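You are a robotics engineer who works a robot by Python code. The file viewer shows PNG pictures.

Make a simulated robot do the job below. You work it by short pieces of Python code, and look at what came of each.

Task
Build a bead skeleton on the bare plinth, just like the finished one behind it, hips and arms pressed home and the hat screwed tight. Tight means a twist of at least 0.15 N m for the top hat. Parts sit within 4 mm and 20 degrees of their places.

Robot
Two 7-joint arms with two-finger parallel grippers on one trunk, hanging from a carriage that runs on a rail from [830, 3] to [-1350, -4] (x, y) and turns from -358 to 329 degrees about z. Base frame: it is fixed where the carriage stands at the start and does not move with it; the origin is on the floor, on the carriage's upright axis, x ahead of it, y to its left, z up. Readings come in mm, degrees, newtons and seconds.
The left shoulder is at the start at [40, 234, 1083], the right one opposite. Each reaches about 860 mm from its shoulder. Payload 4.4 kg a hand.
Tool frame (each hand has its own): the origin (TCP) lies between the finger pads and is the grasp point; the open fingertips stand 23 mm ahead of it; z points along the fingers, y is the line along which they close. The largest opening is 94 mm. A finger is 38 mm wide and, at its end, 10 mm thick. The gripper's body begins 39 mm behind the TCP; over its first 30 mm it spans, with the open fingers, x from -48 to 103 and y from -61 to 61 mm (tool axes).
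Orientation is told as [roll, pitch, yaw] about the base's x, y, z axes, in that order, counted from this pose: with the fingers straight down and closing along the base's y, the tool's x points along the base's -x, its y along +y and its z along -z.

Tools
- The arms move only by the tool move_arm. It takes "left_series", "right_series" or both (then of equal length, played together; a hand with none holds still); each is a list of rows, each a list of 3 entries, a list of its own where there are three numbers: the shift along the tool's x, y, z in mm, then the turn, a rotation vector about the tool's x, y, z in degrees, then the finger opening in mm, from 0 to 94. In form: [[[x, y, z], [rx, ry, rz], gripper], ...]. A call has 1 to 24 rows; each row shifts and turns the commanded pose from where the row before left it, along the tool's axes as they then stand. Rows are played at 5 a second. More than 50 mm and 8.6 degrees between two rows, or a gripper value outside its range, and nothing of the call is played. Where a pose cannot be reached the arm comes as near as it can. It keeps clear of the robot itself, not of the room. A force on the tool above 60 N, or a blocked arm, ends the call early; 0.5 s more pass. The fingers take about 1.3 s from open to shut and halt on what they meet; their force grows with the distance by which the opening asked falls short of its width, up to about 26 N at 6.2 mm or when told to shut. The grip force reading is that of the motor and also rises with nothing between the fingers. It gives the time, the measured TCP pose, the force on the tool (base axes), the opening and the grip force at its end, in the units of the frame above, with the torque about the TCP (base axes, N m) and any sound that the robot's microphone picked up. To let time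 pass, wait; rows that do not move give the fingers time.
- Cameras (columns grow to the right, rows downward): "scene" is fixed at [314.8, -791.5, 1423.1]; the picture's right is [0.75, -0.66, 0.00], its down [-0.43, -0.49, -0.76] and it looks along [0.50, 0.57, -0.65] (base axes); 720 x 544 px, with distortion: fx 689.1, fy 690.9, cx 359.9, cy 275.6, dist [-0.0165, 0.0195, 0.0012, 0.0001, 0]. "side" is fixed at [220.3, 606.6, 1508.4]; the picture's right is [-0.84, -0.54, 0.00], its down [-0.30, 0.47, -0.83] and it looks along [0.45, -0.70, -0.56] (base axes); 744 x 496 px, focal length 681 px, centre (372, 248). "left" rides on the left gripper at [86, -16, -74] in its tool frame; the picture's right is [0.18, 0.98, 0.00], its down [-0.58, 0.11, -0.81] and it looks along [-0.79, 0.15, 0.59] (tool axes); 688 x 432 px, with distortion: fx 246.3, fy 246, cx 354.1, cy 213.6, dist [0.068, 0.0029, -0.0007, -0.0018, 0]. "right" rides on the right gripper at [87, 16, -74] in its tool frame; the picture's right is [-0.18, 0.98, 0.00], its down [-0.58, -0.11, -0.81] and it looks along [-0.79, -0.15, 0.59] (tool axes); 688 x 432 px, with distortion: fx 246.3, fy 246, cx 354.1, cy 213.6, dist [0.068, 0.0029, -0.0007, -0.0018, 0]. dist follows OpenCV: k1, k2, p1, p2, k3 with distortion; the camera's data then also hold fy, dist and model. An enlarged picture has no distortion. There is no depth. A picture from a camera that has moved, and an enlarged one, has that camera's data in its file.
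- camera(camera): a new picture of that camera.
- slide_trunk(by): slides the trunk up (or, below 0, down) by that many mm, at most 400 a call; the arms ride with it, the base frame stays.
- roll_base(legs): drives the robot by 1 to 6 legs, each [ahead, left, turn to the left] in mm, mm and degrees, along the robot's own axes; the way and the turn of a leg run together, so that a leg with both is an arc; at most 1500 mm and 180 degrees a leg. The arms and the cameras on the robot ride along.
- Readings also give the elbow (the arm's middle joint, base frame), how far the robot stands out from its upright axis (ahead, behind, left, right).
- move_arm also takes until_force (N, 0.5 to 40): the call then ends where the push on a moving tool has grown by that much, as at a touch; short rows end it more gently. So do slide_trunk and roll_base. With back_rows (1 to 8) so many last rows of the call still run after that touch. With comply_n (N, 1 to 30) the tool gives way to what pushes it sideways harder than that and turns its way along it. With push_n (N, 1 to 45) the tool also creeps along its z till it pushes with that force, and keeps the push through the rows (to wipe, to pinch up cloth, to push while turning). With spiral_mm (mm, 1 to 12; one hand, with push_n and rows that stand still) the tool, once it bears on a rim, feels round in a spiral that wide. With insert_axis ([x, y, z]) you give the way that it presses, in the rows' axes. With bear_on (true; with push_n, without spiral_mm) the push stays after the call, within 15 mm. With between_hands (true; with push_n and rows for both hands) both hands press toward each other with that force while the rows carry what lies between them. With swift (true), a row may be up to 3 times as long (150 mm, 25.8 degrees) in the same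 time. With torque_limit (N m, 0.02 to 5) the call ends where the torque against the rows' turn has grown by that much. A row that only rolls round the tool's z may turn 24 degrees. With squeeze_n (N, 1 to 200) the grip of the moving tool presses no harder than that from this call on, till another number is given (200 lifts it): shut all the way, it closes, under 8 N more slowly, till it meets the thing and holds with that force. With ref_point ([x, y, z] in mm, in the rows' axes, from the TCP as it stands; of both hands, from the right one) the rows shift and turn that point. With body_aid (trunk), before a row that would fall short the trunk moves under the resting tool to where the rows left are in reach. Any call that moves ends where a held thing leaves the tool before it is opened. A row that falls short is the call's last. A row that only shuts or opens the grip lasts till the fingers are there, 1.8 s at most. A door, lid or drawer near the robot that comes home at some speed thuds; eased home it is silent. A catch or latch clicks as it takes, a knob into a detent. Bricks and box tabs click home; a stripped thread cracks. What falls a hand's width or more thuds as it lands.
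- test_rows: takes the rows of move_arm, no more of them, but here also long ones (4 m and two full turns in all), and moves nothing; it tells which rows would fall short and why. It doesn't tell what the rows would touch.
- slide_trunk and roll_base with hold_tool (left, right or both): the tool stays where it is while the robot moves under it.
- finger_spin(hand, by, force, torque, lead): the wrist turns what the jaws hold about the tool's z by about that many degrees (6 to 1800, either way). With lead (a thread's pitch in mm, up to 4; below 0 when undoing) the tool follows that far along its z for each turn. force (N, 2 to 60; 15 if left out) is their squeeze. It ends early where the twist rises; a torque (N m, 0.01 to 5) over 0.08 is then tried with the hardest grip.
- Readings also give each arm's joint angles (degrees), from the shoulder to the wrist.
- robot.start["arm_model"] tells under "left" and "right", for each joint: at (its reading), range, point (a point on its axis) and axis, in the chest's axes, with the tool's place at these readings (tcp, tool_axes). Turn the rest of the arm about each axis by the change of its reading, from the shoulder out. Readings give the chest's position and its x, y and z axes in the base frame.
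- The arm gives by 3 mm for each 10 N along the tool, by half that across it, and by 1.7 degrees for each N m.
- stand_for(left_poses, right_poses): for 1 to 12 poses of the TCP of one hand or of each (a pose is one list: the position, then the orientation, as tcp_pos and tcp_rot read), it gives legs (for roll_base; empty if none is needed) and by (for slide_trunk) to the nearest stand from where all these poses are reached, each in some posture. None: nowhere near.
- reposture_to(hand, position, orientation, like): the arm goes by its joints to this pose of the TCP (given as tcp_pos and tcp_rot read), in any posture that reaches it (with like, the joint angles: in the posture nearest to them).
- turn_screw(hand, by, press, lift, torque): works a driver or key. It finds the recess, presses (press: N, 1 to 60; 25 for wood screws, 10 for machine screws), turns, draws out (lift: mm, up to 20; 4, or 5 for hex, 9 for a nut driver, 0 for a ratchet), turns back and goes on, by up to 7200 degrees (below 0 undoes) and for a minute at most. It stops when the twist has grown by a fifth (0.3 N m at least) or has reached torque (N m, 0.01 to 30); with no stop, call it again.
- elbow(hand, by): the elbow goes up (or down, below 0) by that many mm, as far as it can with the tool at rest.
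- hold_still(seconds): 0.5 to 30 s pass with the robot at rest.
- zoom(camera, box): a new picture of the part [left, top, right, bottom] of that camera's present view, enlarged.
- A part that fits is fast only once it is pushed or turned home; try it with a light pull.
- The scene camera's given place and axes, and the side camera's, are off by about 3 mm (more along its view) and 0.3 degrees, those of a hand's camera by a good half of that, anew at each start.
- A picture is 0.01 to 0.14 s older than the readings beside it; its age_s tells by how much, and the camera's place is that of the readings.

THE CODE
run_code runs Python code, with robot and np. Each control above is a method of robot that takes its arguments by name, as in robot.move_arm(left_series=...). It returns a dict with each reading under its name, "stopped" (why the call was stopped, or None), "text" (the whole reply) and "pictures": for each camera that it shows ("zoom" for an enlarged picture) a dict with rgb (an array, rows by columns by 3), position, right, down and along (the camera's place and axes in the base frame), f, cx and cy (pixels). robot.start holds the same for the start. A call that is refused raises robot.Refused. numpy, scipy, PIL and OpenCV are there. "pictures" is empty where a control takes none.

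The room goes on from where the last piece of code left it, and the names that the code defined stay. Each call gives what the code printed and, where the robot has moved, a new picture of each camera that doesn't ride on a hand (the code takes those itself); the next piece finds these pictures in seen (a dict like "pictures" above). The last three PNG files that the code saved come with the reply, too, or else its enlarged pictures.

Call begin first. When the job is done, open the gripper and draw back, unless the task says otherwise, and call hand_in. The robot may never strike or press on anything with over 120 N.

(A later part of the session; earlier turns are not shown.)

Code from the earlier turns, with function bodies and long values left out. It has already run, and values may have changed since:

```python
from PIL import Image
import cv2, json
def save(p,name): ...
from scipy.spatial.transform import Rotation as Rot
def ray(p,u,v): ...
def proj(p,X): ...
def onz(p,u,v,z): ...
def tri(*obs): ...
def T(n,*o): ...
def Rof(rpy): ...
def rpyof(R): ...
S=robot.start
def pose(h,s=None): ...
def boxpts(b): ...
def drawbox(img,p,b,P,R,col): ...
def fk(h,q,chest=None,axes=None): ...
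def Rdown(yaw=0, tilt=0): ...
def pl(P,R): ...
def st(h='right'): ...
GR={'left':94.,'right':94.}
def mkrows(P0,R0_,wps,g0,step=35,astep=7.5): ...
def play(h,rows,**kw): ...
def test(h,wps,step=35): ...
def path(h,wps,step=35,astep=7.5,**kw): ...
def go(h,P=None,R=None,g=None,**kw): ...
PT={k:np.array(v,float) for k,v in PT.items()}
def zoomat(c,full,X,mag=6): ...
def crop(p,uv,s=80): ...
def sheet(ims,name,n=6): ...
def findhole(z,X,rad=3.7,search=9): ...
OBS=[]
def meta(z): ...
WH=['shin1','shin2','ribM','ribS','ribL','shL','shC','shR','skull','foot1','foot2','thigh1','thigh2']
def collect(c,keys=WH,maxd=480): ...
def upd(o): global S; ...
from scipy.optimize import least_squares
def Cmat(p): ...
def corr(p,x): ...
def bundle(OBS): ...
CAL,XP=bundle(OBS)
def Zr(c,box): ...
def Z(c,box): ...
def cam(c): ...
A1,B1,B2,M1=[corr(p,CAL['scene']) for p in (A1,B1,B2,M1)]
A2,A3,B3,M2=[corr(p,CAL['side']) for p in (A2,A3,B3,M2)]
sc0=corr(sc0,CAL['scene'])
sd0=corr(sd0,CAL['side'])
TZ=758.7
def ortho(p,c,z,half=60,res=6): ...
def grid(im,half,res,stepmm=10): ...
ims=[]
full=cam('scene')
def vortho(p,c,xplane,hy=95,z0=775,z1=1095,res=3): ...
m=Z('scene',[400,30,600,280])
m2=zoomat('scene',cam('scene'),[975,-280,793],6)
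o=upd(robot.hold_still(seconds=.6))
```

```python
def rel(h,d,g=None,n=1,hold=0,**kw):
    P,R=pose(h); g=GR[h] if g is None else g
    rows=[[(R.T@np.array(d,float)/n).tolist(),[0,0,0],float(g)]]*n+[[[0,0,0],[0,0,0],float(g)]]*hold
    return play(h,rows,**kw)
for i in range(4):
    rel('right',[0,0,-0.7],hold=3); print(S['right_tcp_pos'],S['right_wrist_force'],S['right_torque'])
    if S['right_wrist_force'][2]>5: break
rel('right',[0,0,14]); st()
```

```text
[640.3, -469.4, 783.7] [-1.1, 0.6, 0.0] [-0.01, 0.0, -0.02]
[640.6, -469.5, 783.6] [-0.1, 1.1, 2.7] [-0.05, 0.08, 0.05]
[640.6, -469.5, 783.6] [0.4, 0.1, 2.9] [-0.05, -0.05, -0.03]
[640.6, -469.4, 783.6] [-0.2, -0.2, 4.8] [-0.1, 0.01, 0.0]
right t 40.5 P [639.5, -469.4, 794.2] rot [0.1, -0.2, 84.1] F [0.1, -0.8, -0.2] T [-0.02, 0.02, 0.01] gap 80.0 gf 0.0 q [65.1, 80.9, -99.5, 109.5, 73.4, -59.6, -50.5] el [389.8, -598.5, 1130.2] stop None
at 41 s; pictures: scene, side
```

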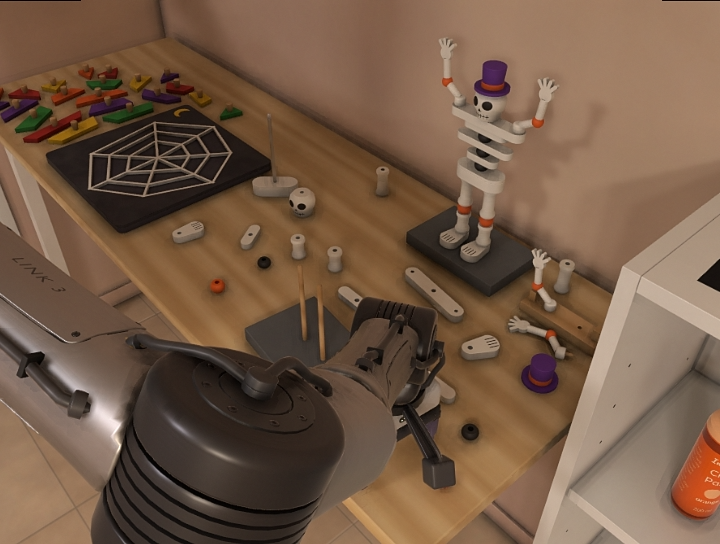

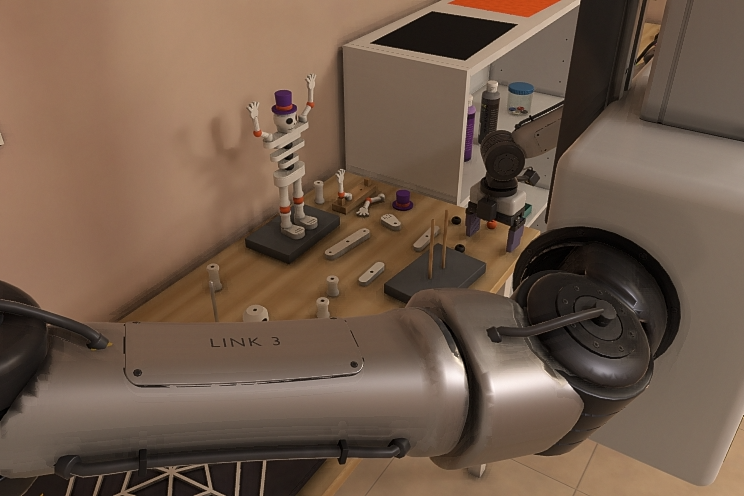

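```python
OBS=[o for o in OBS if o[2]!='foot1']
def bundle(OBS,TZ=760.3):
    cams=sorted({o[0] for o in OBS}); keys=sorted({o[2] for o in OBS}); vids=sorted({o[1] for o in OBS if o[0] in('left','right')})
    nc,nk,nv=len(cams),len(keys),len(vids)
    def res(x,pr=False):
        cx=x[:6*nc].reshape(-1,6); X=x[6*nc:6*nc+3*nk].reshape(-1,3); vx=x[6*nc+3*nk:].reshape(-1,6); r=[]
        for c,vid,k,p,u,v in OBS:
            e=cx[cams.index(c)]+(vx[vids.index(vid)] if vid in vids else 0)
            q=corr(p,e); d=X[keys.index(k)]-q['position']; zz=d@q['along']
            r+= [(d@q['right']-(u-q['cx'])/q['f']*zz)/0.08,(d@q['down']-(v-q['cy'])/q['f']*zz)/0.08]
        if pr: print('rms mm',np.sqrt(np.mean(np.square(r)))*0.08)
        for c,e in zip(cams,cx): r+=list(e/([2,2,3,.25,.25,.25] if c in('left','right') else [3,3,5,.3,.3,.3]))
        r+=list((vx/[.5,.5,.5,.06,.06,.06]).ravel())
        for k,hh in dict(ribL=10,ribM=10,ribS=10,shC=12,shL=12,shR=12,foot2=12).items():
            if k in keys: r.append((X[keys.index(k),2]-TZ-hh)/0.3)
        return np.array(r)
    x0=np.r_[np.zeros(6*nc),np.ravel([PT[k] for k in keys]),np.zeros(6*nv)]
    s=least_squares(res,x0,loss='soft_l1',f_scale=2); res(s.x,True); x=s.x
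    print(x[6*nc+3*nk:].reshape(-1,6))
    return dict(zip(cams,x[:6*nc].reshape(-1,6))),dict(zip(keys,x[6*nc:6*nc+3*nk].reshape(-1,3)))
CAL2,XP2=bundle(OBS); print(CAL2)
dd=np.array([XP2[k]-PT[k] for k in XP2]); print(dd.mean(0),dd.std(0))
for k in PT: PT[k]=XP2[k] if k in XP2 else PT[k]+dd.mean(0)
CAL.update(CAL2); TZ=760.3
u=np.array([np.sin(np.radians(5.5)),np.cos(np.radians(5.5)),0])
mid=(PT['rodL']+PT['rodR'])/2; p0=mid-u*(85+19+7); p0[2]=797
go('right',[640,-470,815]); go('right',[p0[0],p0[1],815],Rdown(84.5)); go('right',p0,step=10); st()
r=cam('right'); save(r,'r.png')
```

```text
rms mm 0.021315211803051168
[[ 0.09 -0.56  0.59  0.01  0.   -0.05]
 [ 0.6  -0.24  1.63  0.03  0.05  0.01]
 [-0.05  0.7  -0.16 -0.05 -0.02  0.07]
 [-0.27 -0.02 -0.18  0.   -0.02 -0.04]
 [ 0.59  0.95 -0.46 -0.02  0.02  0.  ]
 [-0.29  0.05 -1.17  0.01 -0.05  0.  ]
 [-0.13 -0.06  0.26 -0.01 -0.02  0.01]
 [-0.44 -0.52 -0.13  0.03  0.03  0.01]]
{'right': array([-0.06,  0.79, -1.03, -0.01, -0.19,  0.2 ]), 'scene': array([ 0.07, -3.1 ,  2.6 ,  0.12, -0.14, -0.26]), 'side': array([-4.23, -2.08,  2.73,  0.06, -0.04,  0.07])}
[-0.11 -0.01  1.61] [0.06 0.09 0.03]
pos err [-2.17 -0.33 -3.  ]
pos err [2.83 0.37 1.6 ]
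right t 43.1 P [658.8, -406.5, 795.4] rot [-0.3, 0.1, 84.7] F [0.0, 0.7, 0.4] T [-0.01, 0.01, 0.01] gap 80.0 gf 0.0 q [65.2, 74.5, -96.9, 113.5, 69.9, -64.9, -40.5] el [432.1, -585.8, 1102.2] stop None
at 43 s; pictures: scene, side, r.png
```

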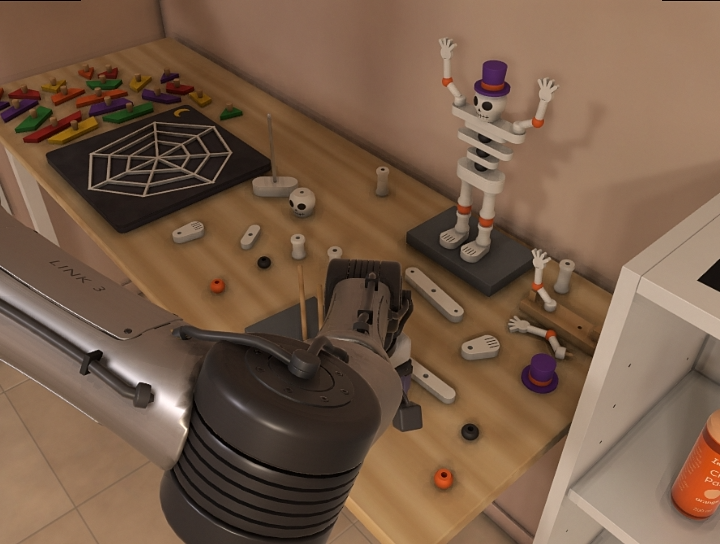

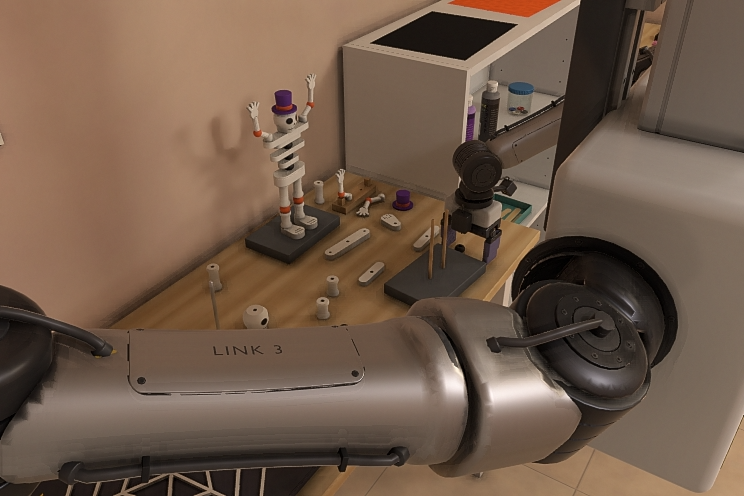

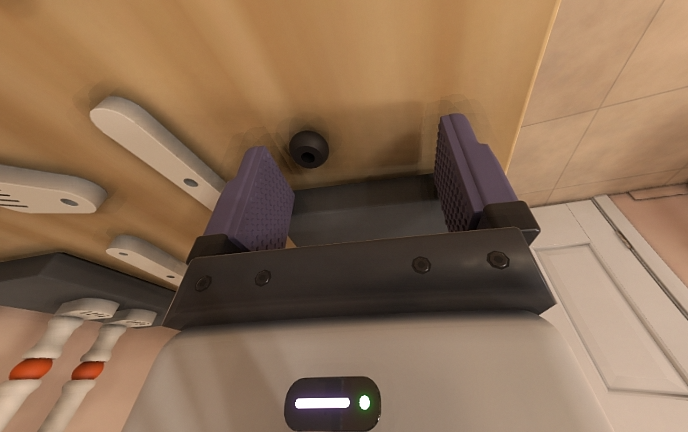

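```python
def path(h,wps,step=35,astep=7.5,hold=3,**kw):
    P,R=pose(h); rows=mkrows(P,R,wps,GR[h],step,astep)
    if 'until_force' not in kw: rows+=[[[0,0,0],[0,0,0],rows[-1][2]]]*hold
    o=play(h,rows,**kw)
    e=np.array(wps[-1][0])-pose(h)[0]
    if np.linalg.norm(e)>2: print('pos err',e)
    return o
def settle(s=0.6): return upd(robot.hold_still(seconds=s))
settle(); st()
go('right',p0,Rdown(84.5)); st()
for i in range(3):
    o=rel('right',u*11.7,n=5,until_force=8); st()
    if o['stopped']: break
rel('right',-u*6,n=2,hold=2); st()
r=cam('right'); save(r,'r.png')
```

```text
right t 43.7 P [658.8, -406.2, 795.4] rot [-0.3, 0.1, 84.7] F [0.0, -0.2, 0.8] T [-0.01, -0.03, 0.03] gap 80.0 gf 0.0 q [65.2, 74.5, -96.9, 113.5, 69.9, -64.9, -40.4] el [429.4, -588.4, 1106.0] stop None
pos err [-1.57 -1.73  0.4 ]
right t 44.5 P [663.2, -404.4, 796.6] rot [0.2, -0.3, 84.7] F [-0.4, 0.5, 0.1] T [-0.01, -0.05, -0.02] gap 80.0 gf 0.0 q [65.4, 74.2, -96.7, 112.9, 71.0, -65.1, -41.1] el [430.2, -587.6, 1104.4] stop None
  >> stopped in row 5 (right hand): the force on the tool changed by as much as was asked; the commanded pose now lies on the row's line, as far along as the tool got
STOPPED stopped in row 5 (right hand): the force on the tool changed by as much as was asked; the commanded pose now lies on the row's line, as far along as the tool got
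right t 46.1 P [662.8, -398.9, 796.1] rot [0.0, 0.2, 84.3] F [0.3, -1.9, -0.4] T [-0.02, -0.01, 0.08] gap 80.0 gf 0.1 q [65.1, 73.4, -96.4, 113.5, 69.9, -65.7, -39.2] el [438.0, -582.9, 1100.6] stop stopped in row 5 (right hand): the force on the tool changed by as much as was asked; the commanded pose now lies on the row's line, as far along as the tool got
right t 47.0 P [661.8, -402.8, 795.0] rot [0.0, 0.2, 84.3] F [-0.9, -0.2, -1.0] T [0.01, -0.01, 0.03] gap 80.0 gf 0.1 q [65.0, 74.1, -96.4, 113.2, 70.3, -65.4, -40.1] el [434.0, -586.9, 1101.9] stop None
at 47 s; pictures: scene, side, r.png
```

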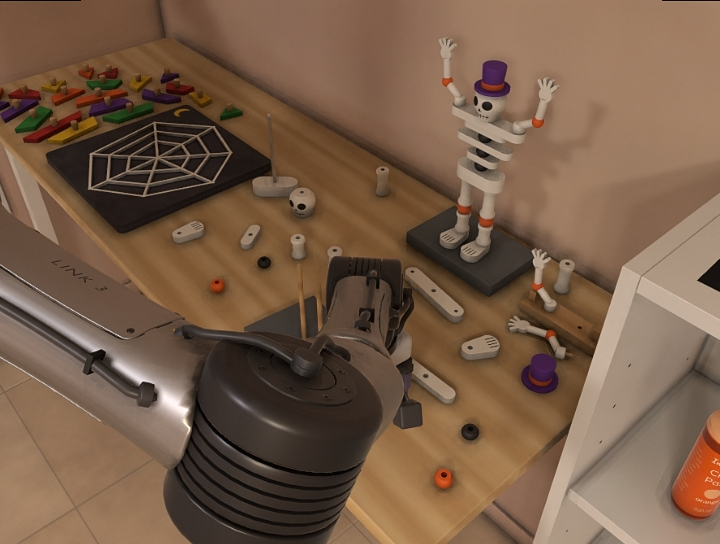

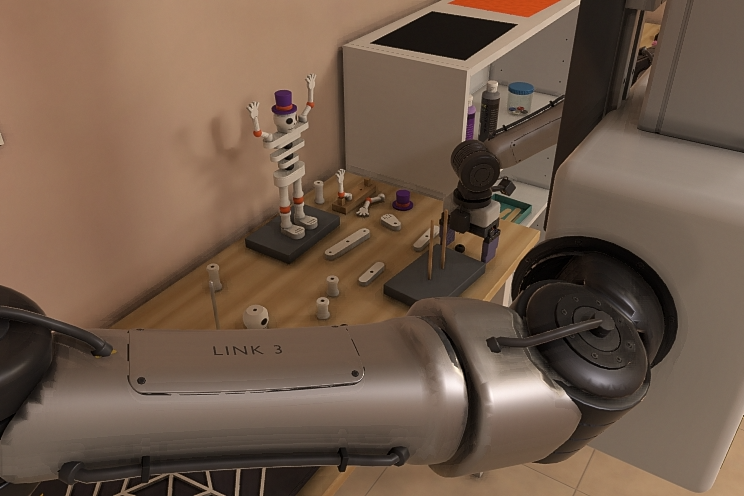

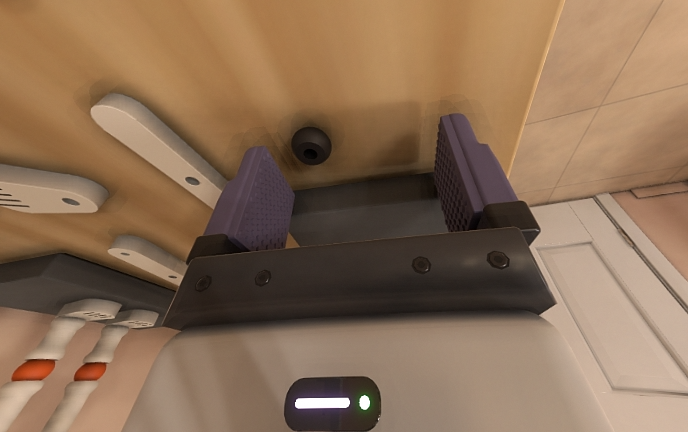

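```python
for i in range(3):
    o=rel('right',u*10.5,n=6,until_force=16); st()
    if o['stopped']: break
rel('right',-u*6,n=2,hold=2); st()
```

```text
right t 48.7 P [661.9, -397.1, 795.8] rot [0.0, 0.5, 84.3] F [-0.9, -6.9, 0.8] T [-0.07, 0.04, 0.08] gap 80.0 gf 0.0 q [64.9, 73.2, -96.2, 113.9, 69.4, -66.2, -38.4] el [438.0, -582.5, 1101.0] stop None
right t 50.3 P [663.9, -389.4, 796.1] rot [0.3, 0.2, 84.5] F [0.5, -6.2, 0.8] T [-0.06, 0.03, -0.12] gap 79.9 gf 0.1 q [64.9, 72.2, -96.0, 114.2, 69.6, -66.7, -37.6] el [441.5, -580.2, 1099.5] stop None
  >> stopped in row 5 (right hand): the force on the tool changed by as much as was asked; the commanded pose now lies on the row's line, as far along as the tool got
STOPPED stopped in row 5 (right hand): the force on the tool changed by as much as was asked; the commanded pose now lies on the row's line, as far along as the tool got
right t 51.8 P [663.5, -380.7, 795.1] rot [0.2, 0.3, 84.6] F [0.4, -0.3, -0.4] T [0.02, 0.02, -0.02] gap 80.0 gf 0.1 q [64.7, 71.8, -95.8, 114.5, 69.2, -67.0, -36.9] el [442.4, -578.5, 1098.0] stop stopped in row 5 (right hand): the force on the tool changed by as much as was asked; the commanded pose now lies on the row's line, as far along as the tool got
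right t 52.7 P [664.2, -387.5, 794.2] rot [0.2, 0.3, 84.5] F [-0.1, 0.2, 0.3] T [0.01, 0.02, -0.02] gap 80.0 gf 0.1 q [64.6, 72.3, -95.8, 113.9, 69.4, -66.6, -37.9] el [441.6, -579.2, 1097.9] stop None
at 53 s; pictures: scene, side
```

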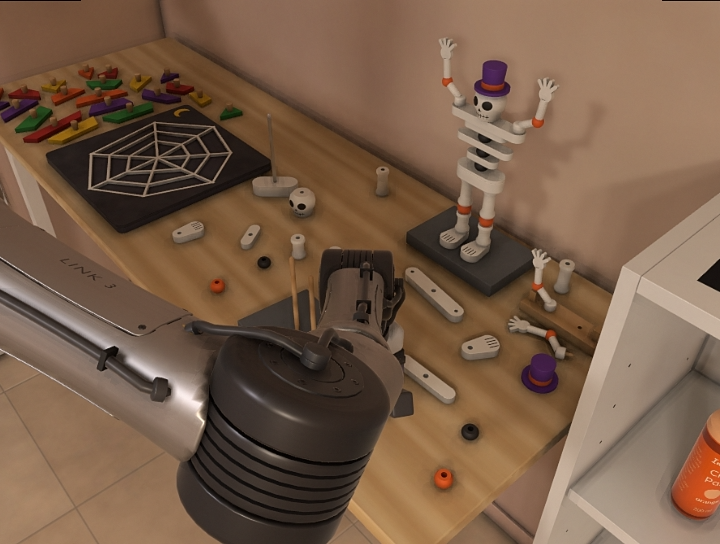

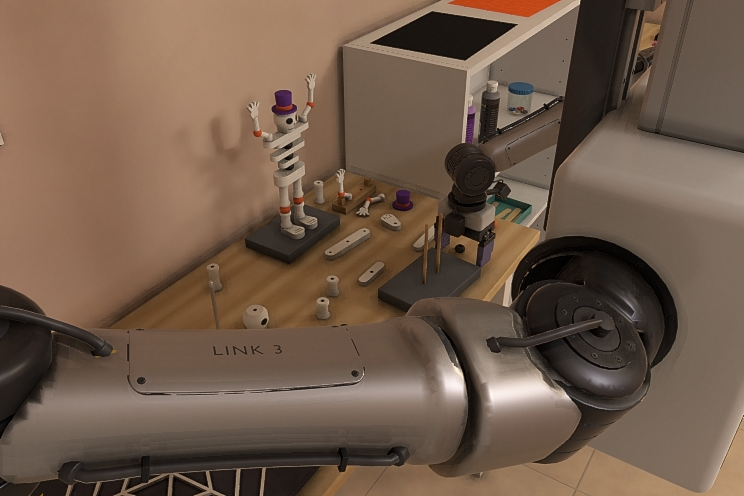

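```python
o=rel('right',u*17,n=12,until_force=16); st()
rel('right',-u*8,n=2,hold=2); st()
P,R=pose('right')
path('right',[(P+[0,-10,40],R,None),([P[0],P[1]-10,975],R,None),([740,-150,990],Rdown(20,10),None),([720,20,960],Rdown(-5,10),None)]); st()
full=cam('scene'); fs=cam('side')
g=(PT['rodL']+PT['rodR'])/2+u*27
A1=zoomat('scene',full,g,6); A2=zoomat('side',fs,g,6); save(A1,'a1.png'); save(A2,'a2.png')
```

```text
right t 55.4 P [666.4, -375.2, 796.1] rot [0.3, 0.2, 84.5] F [-1.2, -7.8, 3.5] T [-0.06, 0.05, -0.02] gap 80.0 gf 0.1 q [64.5, 70.8, -95.5, 114.6, 69.0, -67.5, -35.9] el [449.3, -578.1, 1092.9] stop None
right t 56.4 P [664.8, -379.0, 795.8] rot [0.4, -0.1, 84.5] F [-0.4, 0.7, -0.2] T [-0.04, -0.02, 0.02] gap 80.0 gf 0.0 q [64.3, 71.5, -95.4, 114.3, 69.4, -67.0, -36.9] el [446.7, -577.1, 1094.1] stop None
right t 61.0 P [719.9, 20.5, 959.4] rot [-0.2, 9.7, -5.2] F [-0.2, -0.3, -0.7] T [0.0, 0.0, 0.01] gap 80.0 gf 0.0 q [81.2, 15.3, -86.2, 98.9, 91.6, -93.0, 89.0] el [678.5, -301.1, 1110.9] stop None
at 61 s; pictures: scene, side, a1.png, a2.png
```

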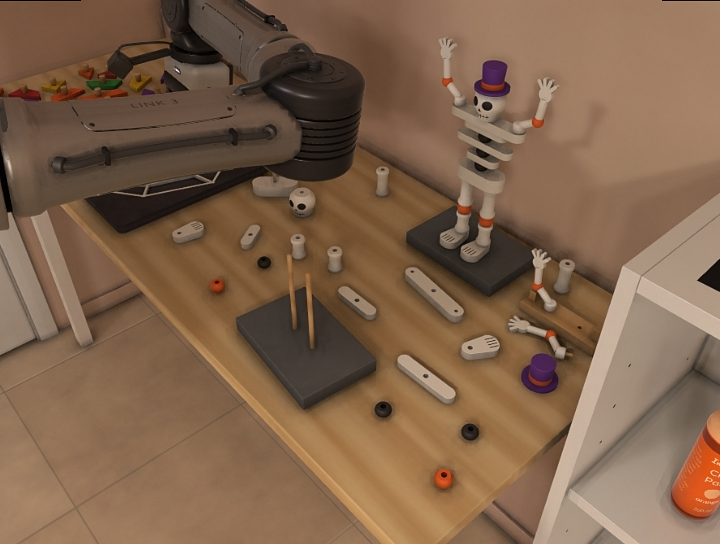

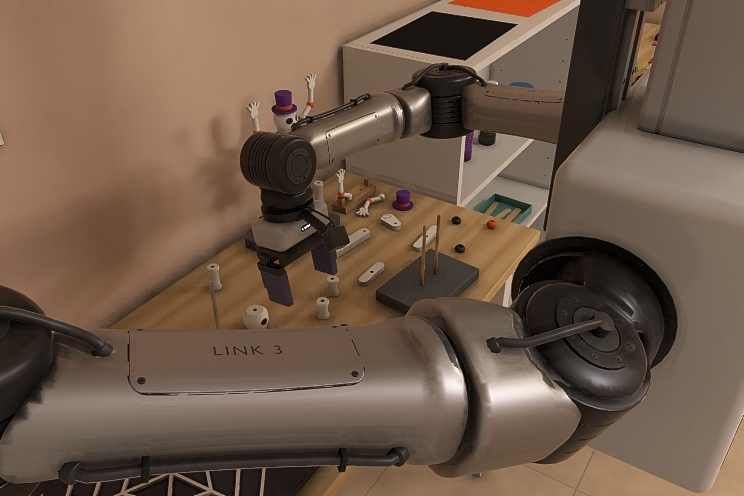

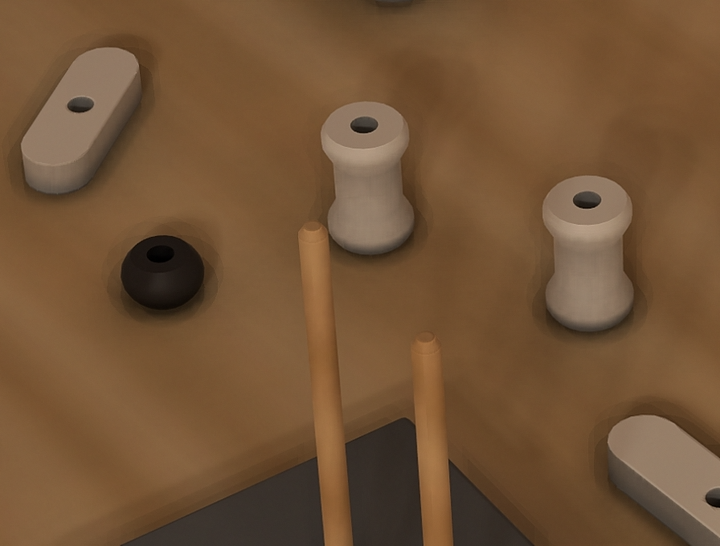

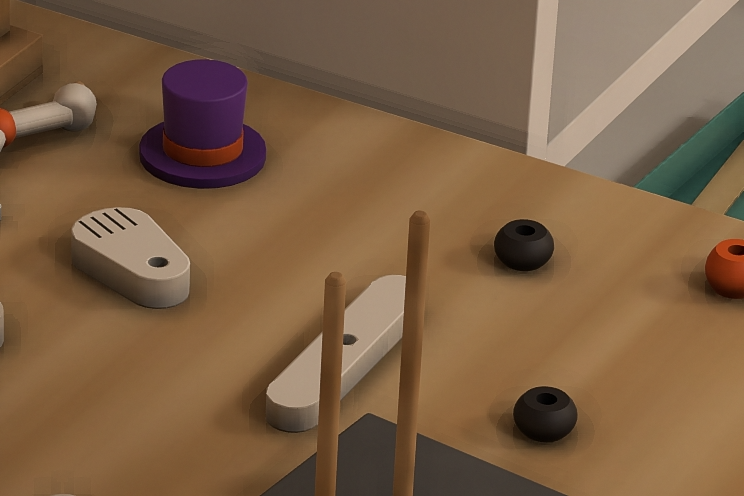

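```python
PT['rodL']=T('rodL tip',(A1,312,226),(A2,335,275))
PT['rodR']=T('rodR tip',(A1,426,337),(A2,420,214))
d=PT['rodL']-PT['rodR']; print(np.linalg.norm(d),np.degrees(np.arctan2(-d[0],d[1])))
def dirv(a): return np.array([np.cos(np.radians(a)),np.sin(np.radians(a)),0])
def fine(h,P,R=None,tol=0.6,n=5,g=None,**kw):
    P=np.array(P,float)
    for i in range(n):
        Pc,Rc=pose(h); e=P-Pc; ea=0 if R is None else np.linalg.norm(Rot.from_matrix(Rc.T@R).as_rotvec(degrees=True))
        if np.linalg.norm(e)<tol and ea<0.4: break
        k=1.0 if (i==0 and np.linalg.norm(e)>3) else 0.7
        Rt=Rc if R is None else Rc@Rot.from_rotvec(k*Rot.from_matrix(Rc.T@R).as_rotvec()).as_matrix()
        rows=mkrows(Pc,Rc,[(Pc+k*e,Rt,g)],GR[h],12,4); rows+=[[[0,0,0],[0,0,0],rows[-1][2]]]*2
        o=play(h,rows,**kw)
        if o['stopped']: break
    return P-pose(h)[0]
def footgrasp(hole,toe):
    R=Rdown(toe,20); c=np.array([hole[0],hole[1],TZ+1.2])+30*dirv(toe)
    return c-R@np.array([-19,0,23]),R
Pg,Rg=footgrasp(PT['foot1'],-5); print(Pg)
go('right',Pg+[0,0,30],Rg,50); print(fine('right',Pg+[0,0,25],Rg)); st()
r=cam('right'); z=zoomat('right',r,PT['foot1']+[10,0,0],3); e=findhole(z,PT['foot1']); print(onz(z,*e[0],TZ+12))
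save(r,'r.png'); save(grid(ortho(z,PT['foot1'],TZ+12,50,6),50,6),'o.png')
```

```text
rodL tip [ 676.64 -250.51  907.5 ] [0.1, 0.1]
rodR tip [ 672.59 -292.44  907.46] [0.2, 0.2]
42.12846179041095 -5.50935738425342
[693.26  45.75 789.61]
[ 1.06  1.95 -0.99]
right t 66.7 P [692.2, 43.8, 815.6] rot [0.1, 19.9, -5.0] F [0.0, 0.4, 0.2] T [-0.02, -0.03, 0.0] gap 50.0 gf 0.0 q [67.9, 10.7, -92.3, 88.0, 88.3, -85.4, 82.4] el [657.3, -269.6, 1016.8] stop None
[673.76  47.19 772.3 ]
Traceback (most recent call last):
  File "code25", line 23, in <module>
    save(r,'r.png'); save(grid(ortho(z,PT['foot1'],TZ+12,50,6),50,6),'o.png')
                     ~~~~^^^^^^^^^^^^^^^^^^^^^^^^^^^^^^^^^^^^^^^^^^^^^^^^^^^^
  File "code1", line 7, in save
    Image.fromarray(np.asarray(p['rgb']).astype(np.uint8)).save(name)
                               ~^^^^^^^
IndexError: only integers, slices (`:`), ellipsis (`...`), numpy.newaxis (`None`) and integer or boolean arrays are valid indices
at 67 s; pictures: scene, side, r.png
```

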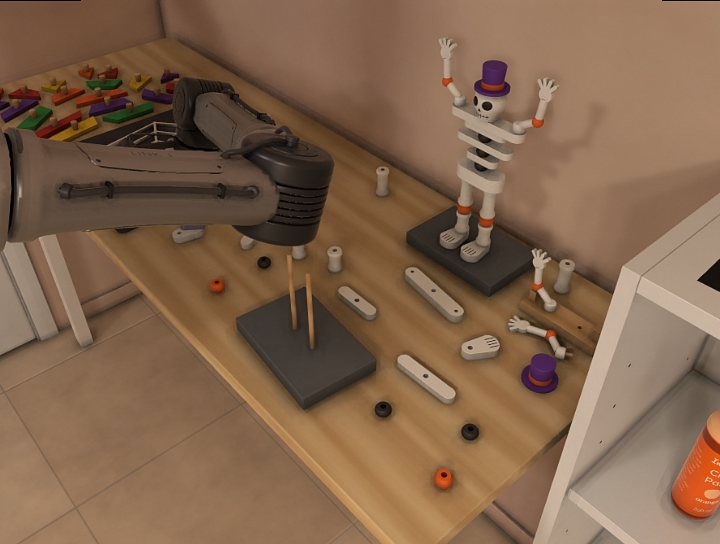

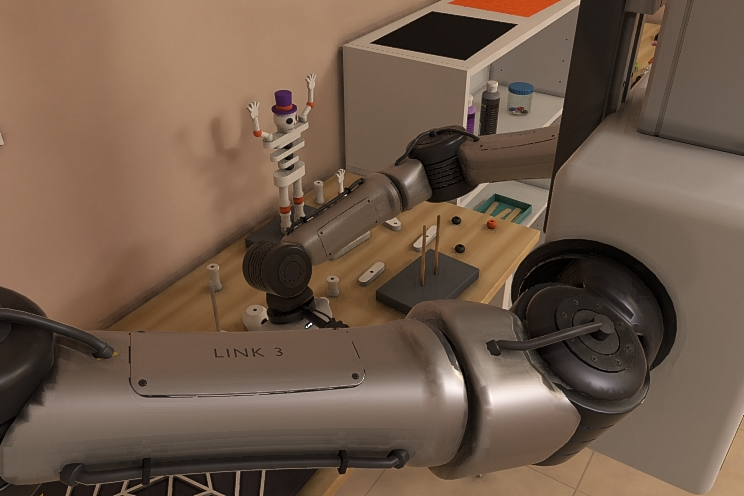

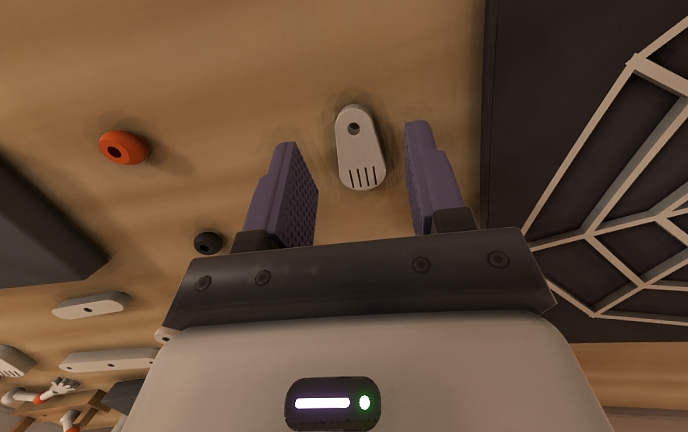

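```python
def save(p,name):
    Image.fromarray(np.asarray(p['rgb'] if isinstance(p,dict) else p).astype(np.uint8)).save(name)
o=upd(robot.elbow(hand='right',by=200)); st()
settle(); st()
P0=pose('right')[0]; c=np.zeros(3)
for d in [[0,.7,0]]*5+[[0,-.7,0]]*5+[[.7,0,0]]*4+[[-.7,0,0]]*4:
    rel('right',d,hold=2); c+=d
    print(c,pose('right')[0]-P0,S['chest position'],S['right_elbow'])
```

```text
right t 68.6 P [691.2, 44.2, 813.6] rot [-0.1, 20.0, -5.0] F [0.1, 0.7, -0.6] T [0.01, 0.01, 0.0] gap 50.0 gf 0.1 q [101.7, -8.3, -143.0, 87.4, 142.1, -44.0, 61.4] el [675.4, -154.7, 1216.7] stop None
right t 69.2 P [691.2, 45.6, 814.4] rot [0.1, 19.8, -5.0] F [0.9, -0.1, -0.7] T [0.04, -0.02, 0.0] gap 50.0 gf 0.1 q [101.8, -8.2, -142.9, 87.4, 141.9, -44.0, 61.5] el [675.5, -158.3, 1217.7] stop None
[0.  0.7 0. ] [0.6 1.1 0.6] [272.5, 1.1, 1165.9] [674.3, -159.8, 1216.0]
[0.  1.4 0. ] [2.1 0.5 2.2] [271.8, 0.5, 1161.4] [677.5, -167.6, 1214.6]
[0.  2.1 0. ] [0.7 1.9 0.8] [271.0, 0.0, 1160.4] [679.2, -167.4, 1205.7]
[0.  2.8 0. ] [0.6 1.8 0.4] [271.6, 0.5, 1163.0] [680.4, -173.3, 1206.6]
[0.  3.5 0. ] [0.5 2.  1.3] [271.6, 0.9, 1166.5] [683.4, -177.0, 1198.7]
[0.  2.8 0. ] [0.9 1.4 0.2] [271.8, 0.9, 1166.9] [683.3, -186.6, 1194.0]
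[0.  2.1 0. ] [0.9 1.6 0.5] [271.8, 1.7, 1158.6] [684.3, -186.5, 1190.4]
[0.  1.4 0. ] [-0.3 -0.7  0.6] [270.7, 0.8, 1160.3] [684.3, -193.5, 1182.9]
[0.  0.7 0. ] [-0.3 -0.8  0.3] [271.2, -0.2, 1161.3] [682.2, -197.5, 1182.6]
[ 0. -0.  0.] [ 1.  -0.2 -0.3] [273.1, -0.4, 1160.4] [685.0, -202.5, 1177.3]
[ 0.7 -0.   0. ] [ 1.5 -1.   0. ] [272.7, -0.6, 1160.3] [687.1, -206.3, 1171.2]
[ 1.4 -0.   0. ] [ 3.  -1.9  0.8] [273.1, -0.4, 1160.5] [687.8, -212.2, 1164.4]
[ 2.1 -0.   0. ] [ 3.2 -1.4  0.5] [272.9, -0.6, 1160.5] [687.8, -212.2, 1164.4]
[ 2.8 -0.   0. ] [ 3.5  0.3 -1. ] [272.9, -0.5, 1160.5] [687.8, -212.2, 1164.4]
[ 2.1 -0.   0. ] [ 3.5  0.2 -0.9] [272.9, -0.5, 1160.5] [687.8, -212.2, 1164.4]
[ 1.4 -0.   0. ] [ 3.   0.1 -0.8] [272.9, -0.5, 1160.5] [687.8, -212.2, 1164.4]
[ 0.7 -0.   0. ] [ 3.2  0.1 -0.7] [272.9, -0.5, 1160.5] [687.8, -212.2, 1164.4]
[-0. -0.  0.] [ 1.3 -0.1  1.5] [272.9, -0.5, 1160.5] [686.1, -209.9, 1165.3]
at 83 s; pictures: scene, side
```

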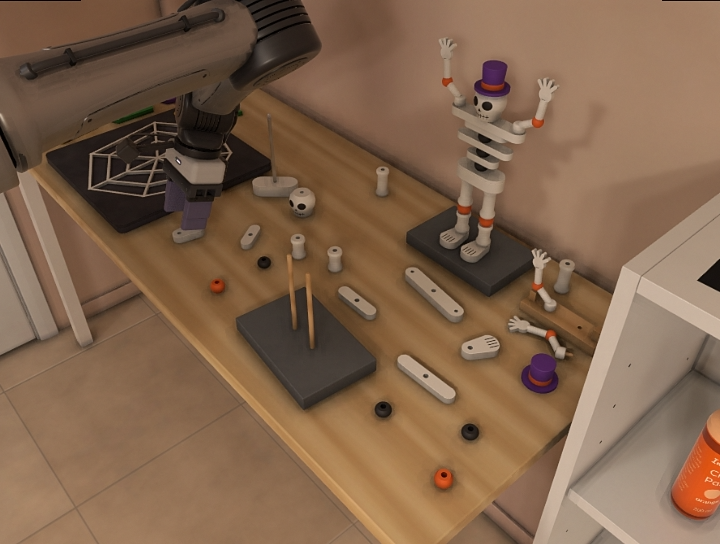

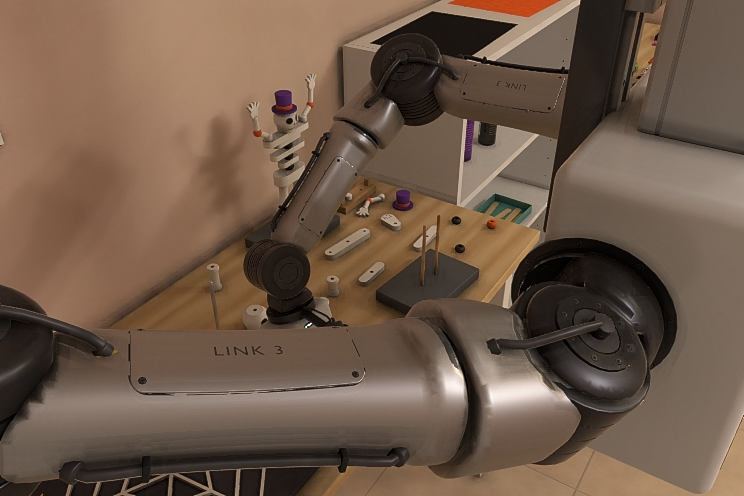

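```python
def intool(X,h='right'):
    P,R=pose(h); return R.T@(np.array(X)-P)
def look(X,zplane=None,h='right',mag=4,rad=3.5,search=6):
    r=cam(h); z=zoomat(h,r,X,mag); e=findhole(z,X,rad,search)
    if e is None: print('no hole'); return None,z
    return onz(z,*e[0],X[2] if zplane is None else zplane),z
def grip(h,g,sq=None,n=1):
    kw={} if sq is None else dict(squeeze_n=sq)
    return play(h,[[[0,0,0],[0,0,0],float(g)]]*n,**kw)
X,z=look(PT['foot1']); print(X)
Pg,Rg=footgrasp(X,-5)
go('right',Pg+[0,0,8],Rg,step=12); st()
X,z=look(PT['foot1']); print(X)
Pg,Rg=footgrasp(X,-5)
go('right',Pg,Rg,step=3,until_force=5); settle(); st()
X,z=look(PT['foot1']); print(X,intool(X))
grip('right',0,15,3); st()
X,z=look(PT['foot1']); print(X,intool(X)); save(z,'z.png')
```

```text
[673.32  47.97 772.42]
pos err [1.86 0.93 1.71]
right t 84.0 P [691.4, 45.3, 795.9] rot [-0.4, 20.1, -5.1] F [-0.3, -0.4, 0.9] T [0.0, 0.0, 0.0] gap 50.0 gf 0.1 q [89.0, 1.6, -126.3, 85.1, 116.6, -57.1, 74.5] el [687.9, -215.8, 1140.1] stop None
[672.98  47.21 772.42]
right t 85.6 P [694.6, 44.6, 789.9] rot [0.1, 19.9, -5.0] F [-0.4, 0.3, -0.3] T [-0.03, -0.02, -0.02] gap 50.0 gf 0.0 q [88.3, 1.5, -126.4, 84.4, 116.0, -56.6, 74.2] el [686.2, -216.4, 1135.8] stop None
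[672.74  47.66 772.42] [14.78  1.11 23.94]
right t 88.2 P [694.2, 45.1, 789.9] rot [0.1, 19.9, -5.0] F [-0.3, -0.6, -0.4] T [-0.01, -0.01, -0.03] gap 29.2 gf 15.2 q [88.3, 1.4, -126.4, 84.5, 116.0, -56.6, 74.3] el [687.6, -216.6, 1135.0] stop None
[672.66  48.06 772.42] [14.47  1.03 23.83]
at 88 s; pictures: scene, side, z.png
```

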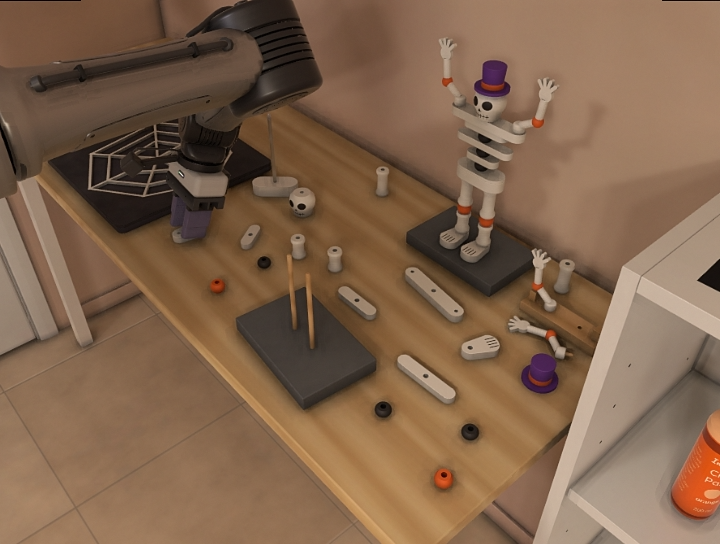

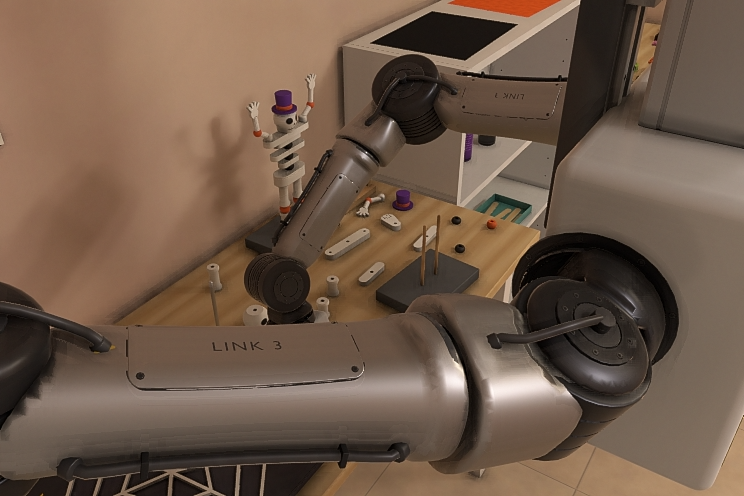

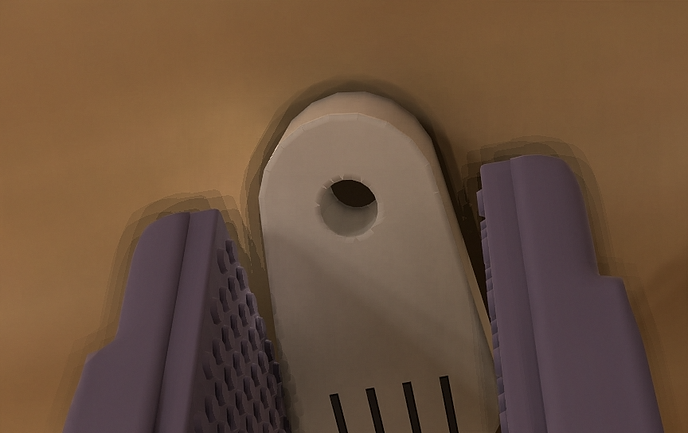

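```python
HT=intool(X); AX=pose('right')[1].T@np.array([0,0,1.])   # hole top and part axis in tool frame
PY=-5.5
P,R=pose('right')
go('right',P+[0,0,30],step=10)
path('right',[([P[0],P[1],985],R,None),([690,-100,1000],Rdown(85,15),None)]); st()
Rp=Rdown(180+PY,20)
def over(tip,hgt,gap,R): return np.array(tip)+[0,0,hgt+gap]-R@HT
path('right',[(over(PT['rodL'],12,50,Rp),Rp,None)]); st()
go('right',over(PT['rodL'],12,8,Rp),Rp,step=12); st()
def circ(c,r,n=40,R=np.eye(3)):
    a=np.linspace(0,2*np.pi,n); return np.array(c)+(np.stack([np.cos(a),np.sin(a),0*a],1)*r)@R.T
def poly(im,p,X,col=(0,255,0)):
    cv2.polylines(im,[np.round(proj(p,X)*16).astype(np.int32)],False,col,1,cv2.LINE_AA,4)
def held(h='right',T=None):
    P,R=pose(h); return P+R@(HT if T is None else T)
r=cam('right'); z=zoomat('right',r,(held()+PT['rodR'])/2,3); im=z['rgb'].copy()
poly(im,z,circ(held(),3.5))
for k in('rodL','rodR'):
    poly(im,z,circ(PT[k],1.8),(255,0,0)); poly(im,z,circ(PT[k]-[0,0,2],3),(255,0,0)); poly(im,z,circ([*PT[k][:2],TZ+22],3),(0,255,255))
save(im,'z.png'); save(r,'r.png')
z2=zoomat('side',cam('side'),PT['rodL'],6); im=z2['rgb'].copy(); poly(im,z2,circ(held(),3.5)); save(im,'z2.png')
```

```text
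pos err [ 0.2 -1.4 -2.4]
pos err [-3.2  0.3  1.5]
right t 93.8 P [693.2, -100.3, 998.5] rot [0.1, 15.2, 85.1] F [-0.9, 0.4, -0.4] T [-0.01, 0.02, -0.01] gap 29.2 gf 15.1 q [110.6, 23.8, -115.4, 117.0, 100.9, -82.2, 1.8] el [651.1, -359.1, 1275.9] stop None
right t 96.9 P [654.4, -246.1, 986.8] rot [-0.1, 20.0, 174.4] F [-0.4, 0.2, -0.4] T [-0.01, -0.01, 0.02] gap 29.2 gf 14.8 q [116.8, 58.8, -125.7, 142.6, 67.3, -71.4, -87.6] el [513.5, -540.4, 1239.3] stop None
pos err [1.49 2.2  0.45]
right t 98.4 P [653.6, -249.6, 944.5] rot [0.0, 20.1, 174.8] F [-0.2, 0.4, 0.1] T [-0.03, -0.01, 0.0] gap 29.2 gf 14.6 q [108.0, 59.2, -125.1, 141.6, 59.0, -70.8, -86.3] el [521.6, -540.5, 1207.2] stop None
at 98 s; pictures: scene, side, z.png, r.png, z2.png
```

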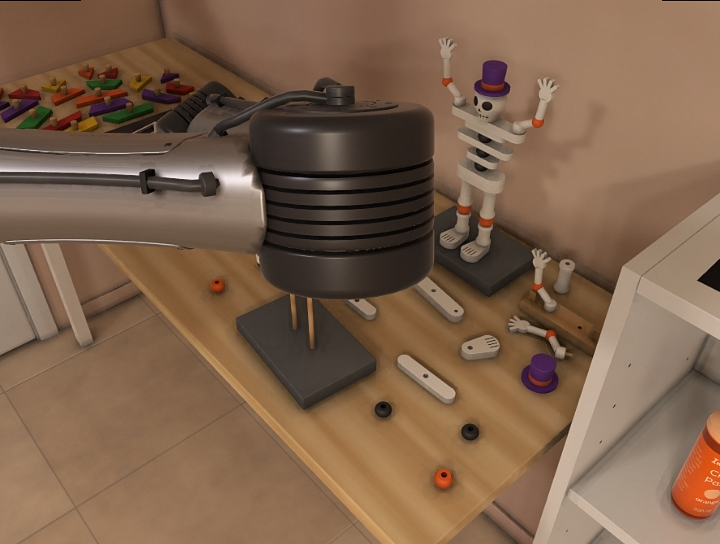

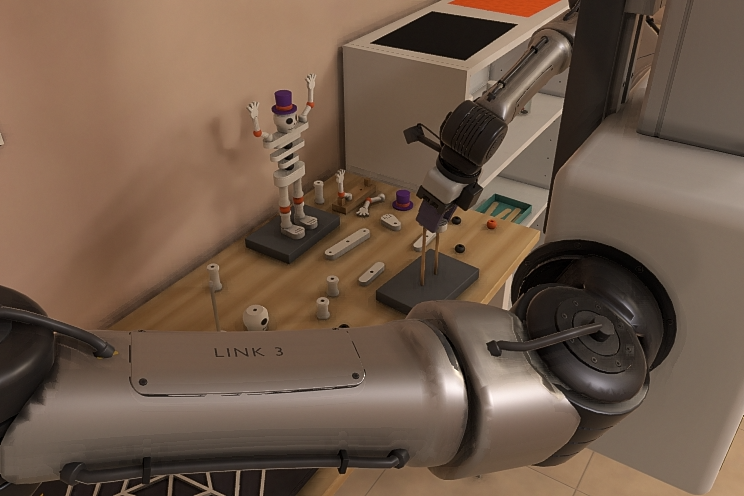

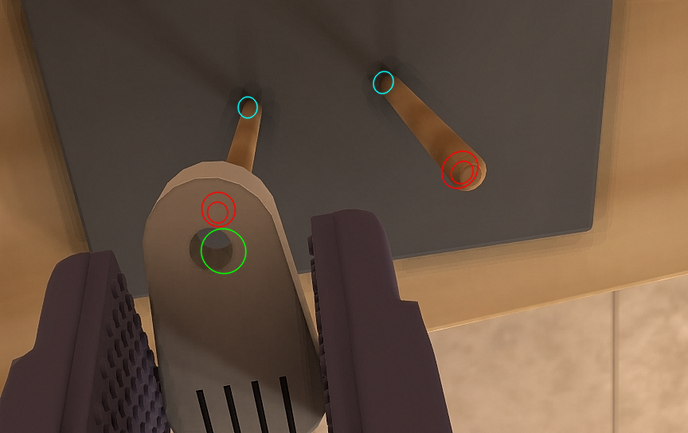

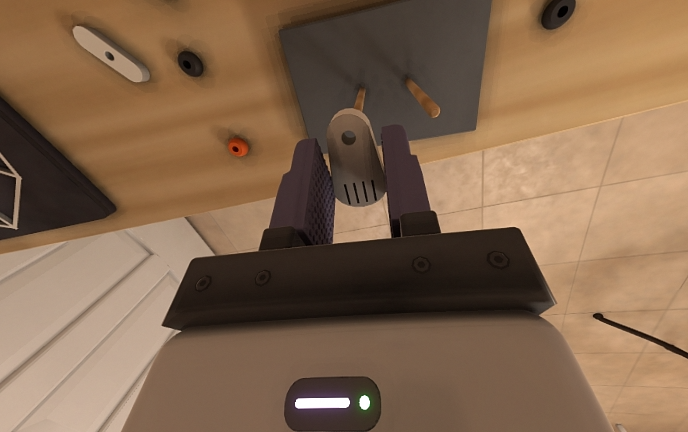

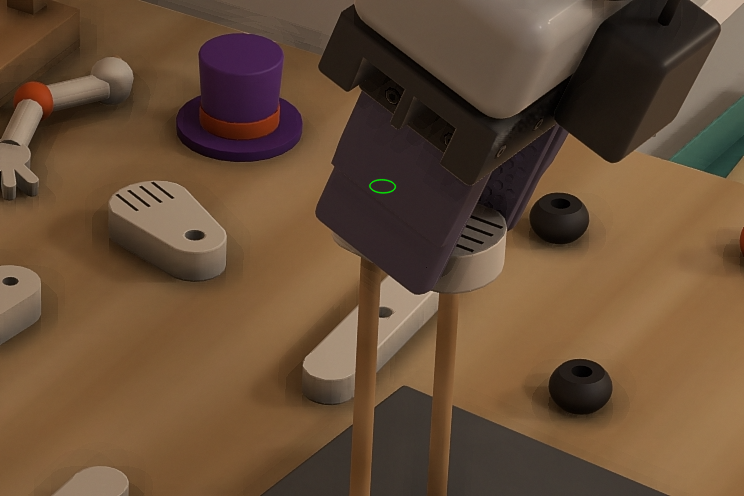

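```python
def pproj(z,X):
    d=np.asarray(X)-z['position']; zz=d@z['along']
    return np.stack([d@z['right']/zz*z['f']+z['cx'],d@z['down']/zz*z['f']+z['cy']],-1)
def hull3(z,X,ds=0.3):
    uv=pproj(z,X).astype(np.float32); idx=cv2.convexHull(uv,returnPoints=False)[:,0]; out=[]
    for a,b in zip(idx,np.roll(idx,-1)):
        n=max(1,int(np.linalg.norm(X[b]-X[a])/ds)); out.append(X[a]+(X[b]-X[a])*np.linspace(0,1,n,endpoint=False)[:,None])
    return np.vstack(out)
def grads(z,s=1.2):
    g=cv2.GaussianBlur(np.log(z['rgb'].astype(np.float32)+12),(0,0),s)
    return cv2.Sobel(g,cv2.CV_32F,1,0)/8,cv2.Sobel(g,cv2.CV_32F,0,1)/8
def escore(z,G,C,keep=None,cap=0.08):
    # C: (...,n,3) closed contour
    uv=pproj(z,C); t=np.roll(uv,-1,-2)-np.roll(uv,1,-2); t/=np.linalg.norm(t,axis=-1,keepdims=True)+1e-9
    if keep is not None: uv=uv[...,keep,:]; t=t[...,keep,:]
    sh=uv.shape[:-1]; m=uv.reshape(-1,sh[-1],2).astype(np.float32)
    gx=cv2.remap(G[0],m[...,0],m[...,1],cv2.INTER_LINEAR).reshape(*sh,3); gy=cv2.remap(G[1],m[...,0],m[...,1],cv2.INTER_LINEAR).reshape(*sh,3)
    gn=np.linalg.norm(gx*t[...,1:2]-gy*t[...,0:1],axis=-1)
    return np.sqrt(np.minimum(gn,1)).mean(-1)
def fitshift(z,conts,rng=3,ax=((1,0,0),(0,1,0))):
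    G=grads(z); ax=np.array(ax,float); best=np.zeros(3)
    for rr,stp in((rng,0.2),(0.25,0.05)):
        a=np.arange(-rr,rr+1e-6,stp); D=best+(a[:,None,None]*ax[0]+a[None,:,None]*ax[1]).reshape(-1,3)
        sc=sum(escore(z,G,C[None]+D[:,None],k)*w for C,k,w in conts); best=D[np.argmax(sc)]
    return best,sc.max()
def rodpts(tip,L=12,r=3.0,r0=1.8,ch=2.0): return np.vstack([circ(tip,r0),circ(tip-[0,0,ch],r),circ(tip-[0,0,L],r)])
def fitrod(z,tip,im=None,rng=3,L=10,**kw):
    C=hull3(z,rodpts(tip,L,**kw),0.2); k1=C[:,2]>tip[2]-2.2; k2=(C[:,2]<=tip[2]-2.2)&(C[:,2]>tip[2]-L+0.2)
    d,s=fitshift(z,[(C,k1,1),(C,k2,1)],rng)
    if im is not None: poly(im,z,C+d,(0,255,255))
    return tip+d,s
def fitcirc(z,c,r,im=None,rng=3,R=np.eye(3)):
    C=circ(c,r,61,R)[:-1]; d,s=fitshift(z,[(C,None,1)],rng,ax=(R[:,0],R[:,1]))
    if im is not None: poly(im,z,circ(c+d,r,40,R))
    return c+d,s
def footout(h,toe):
    X=np.vstack([circ(h,11),circ(h+25*dirv(toe),15)]); i=cv2.convexHull(X[:,:2].astype(np.float32),returnPoints=False)[:,0]; return X[np.r_[i,i[0]]]
z=zoomat('right',r,(held()+PT['rodR'])/2,4); im=z['rgb'].copy()
tR,s=fitrod(z,PT['rodR'],im); print('rodR',tR-PT['rodR'],s)
hh,s=fitcirc(z,held(),3.5,im); print('hole',hh-held(),s,intool(hh))
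poly(im,z,footout(hh,180+PY-4),(255,255,0))
save(cv2.resize(im,None,fx=1.6,fy=1.6),'z.png')
im=z2['rgb'].copy()
for dz in(0,-12): poly(im,z2,footout(hh+[0,0,dz],180+PY-4),(255,255,0))
save(im,'z2.png')
```

```text
rodR [-0.85 -1.35  0.  ] 0.8165386615230866
hole [0.65 1.85 0.  ] 0.2919575711083033 [14.92 -0.87 24.  ]
at 98 s; pictures: z.png, z2.png
```

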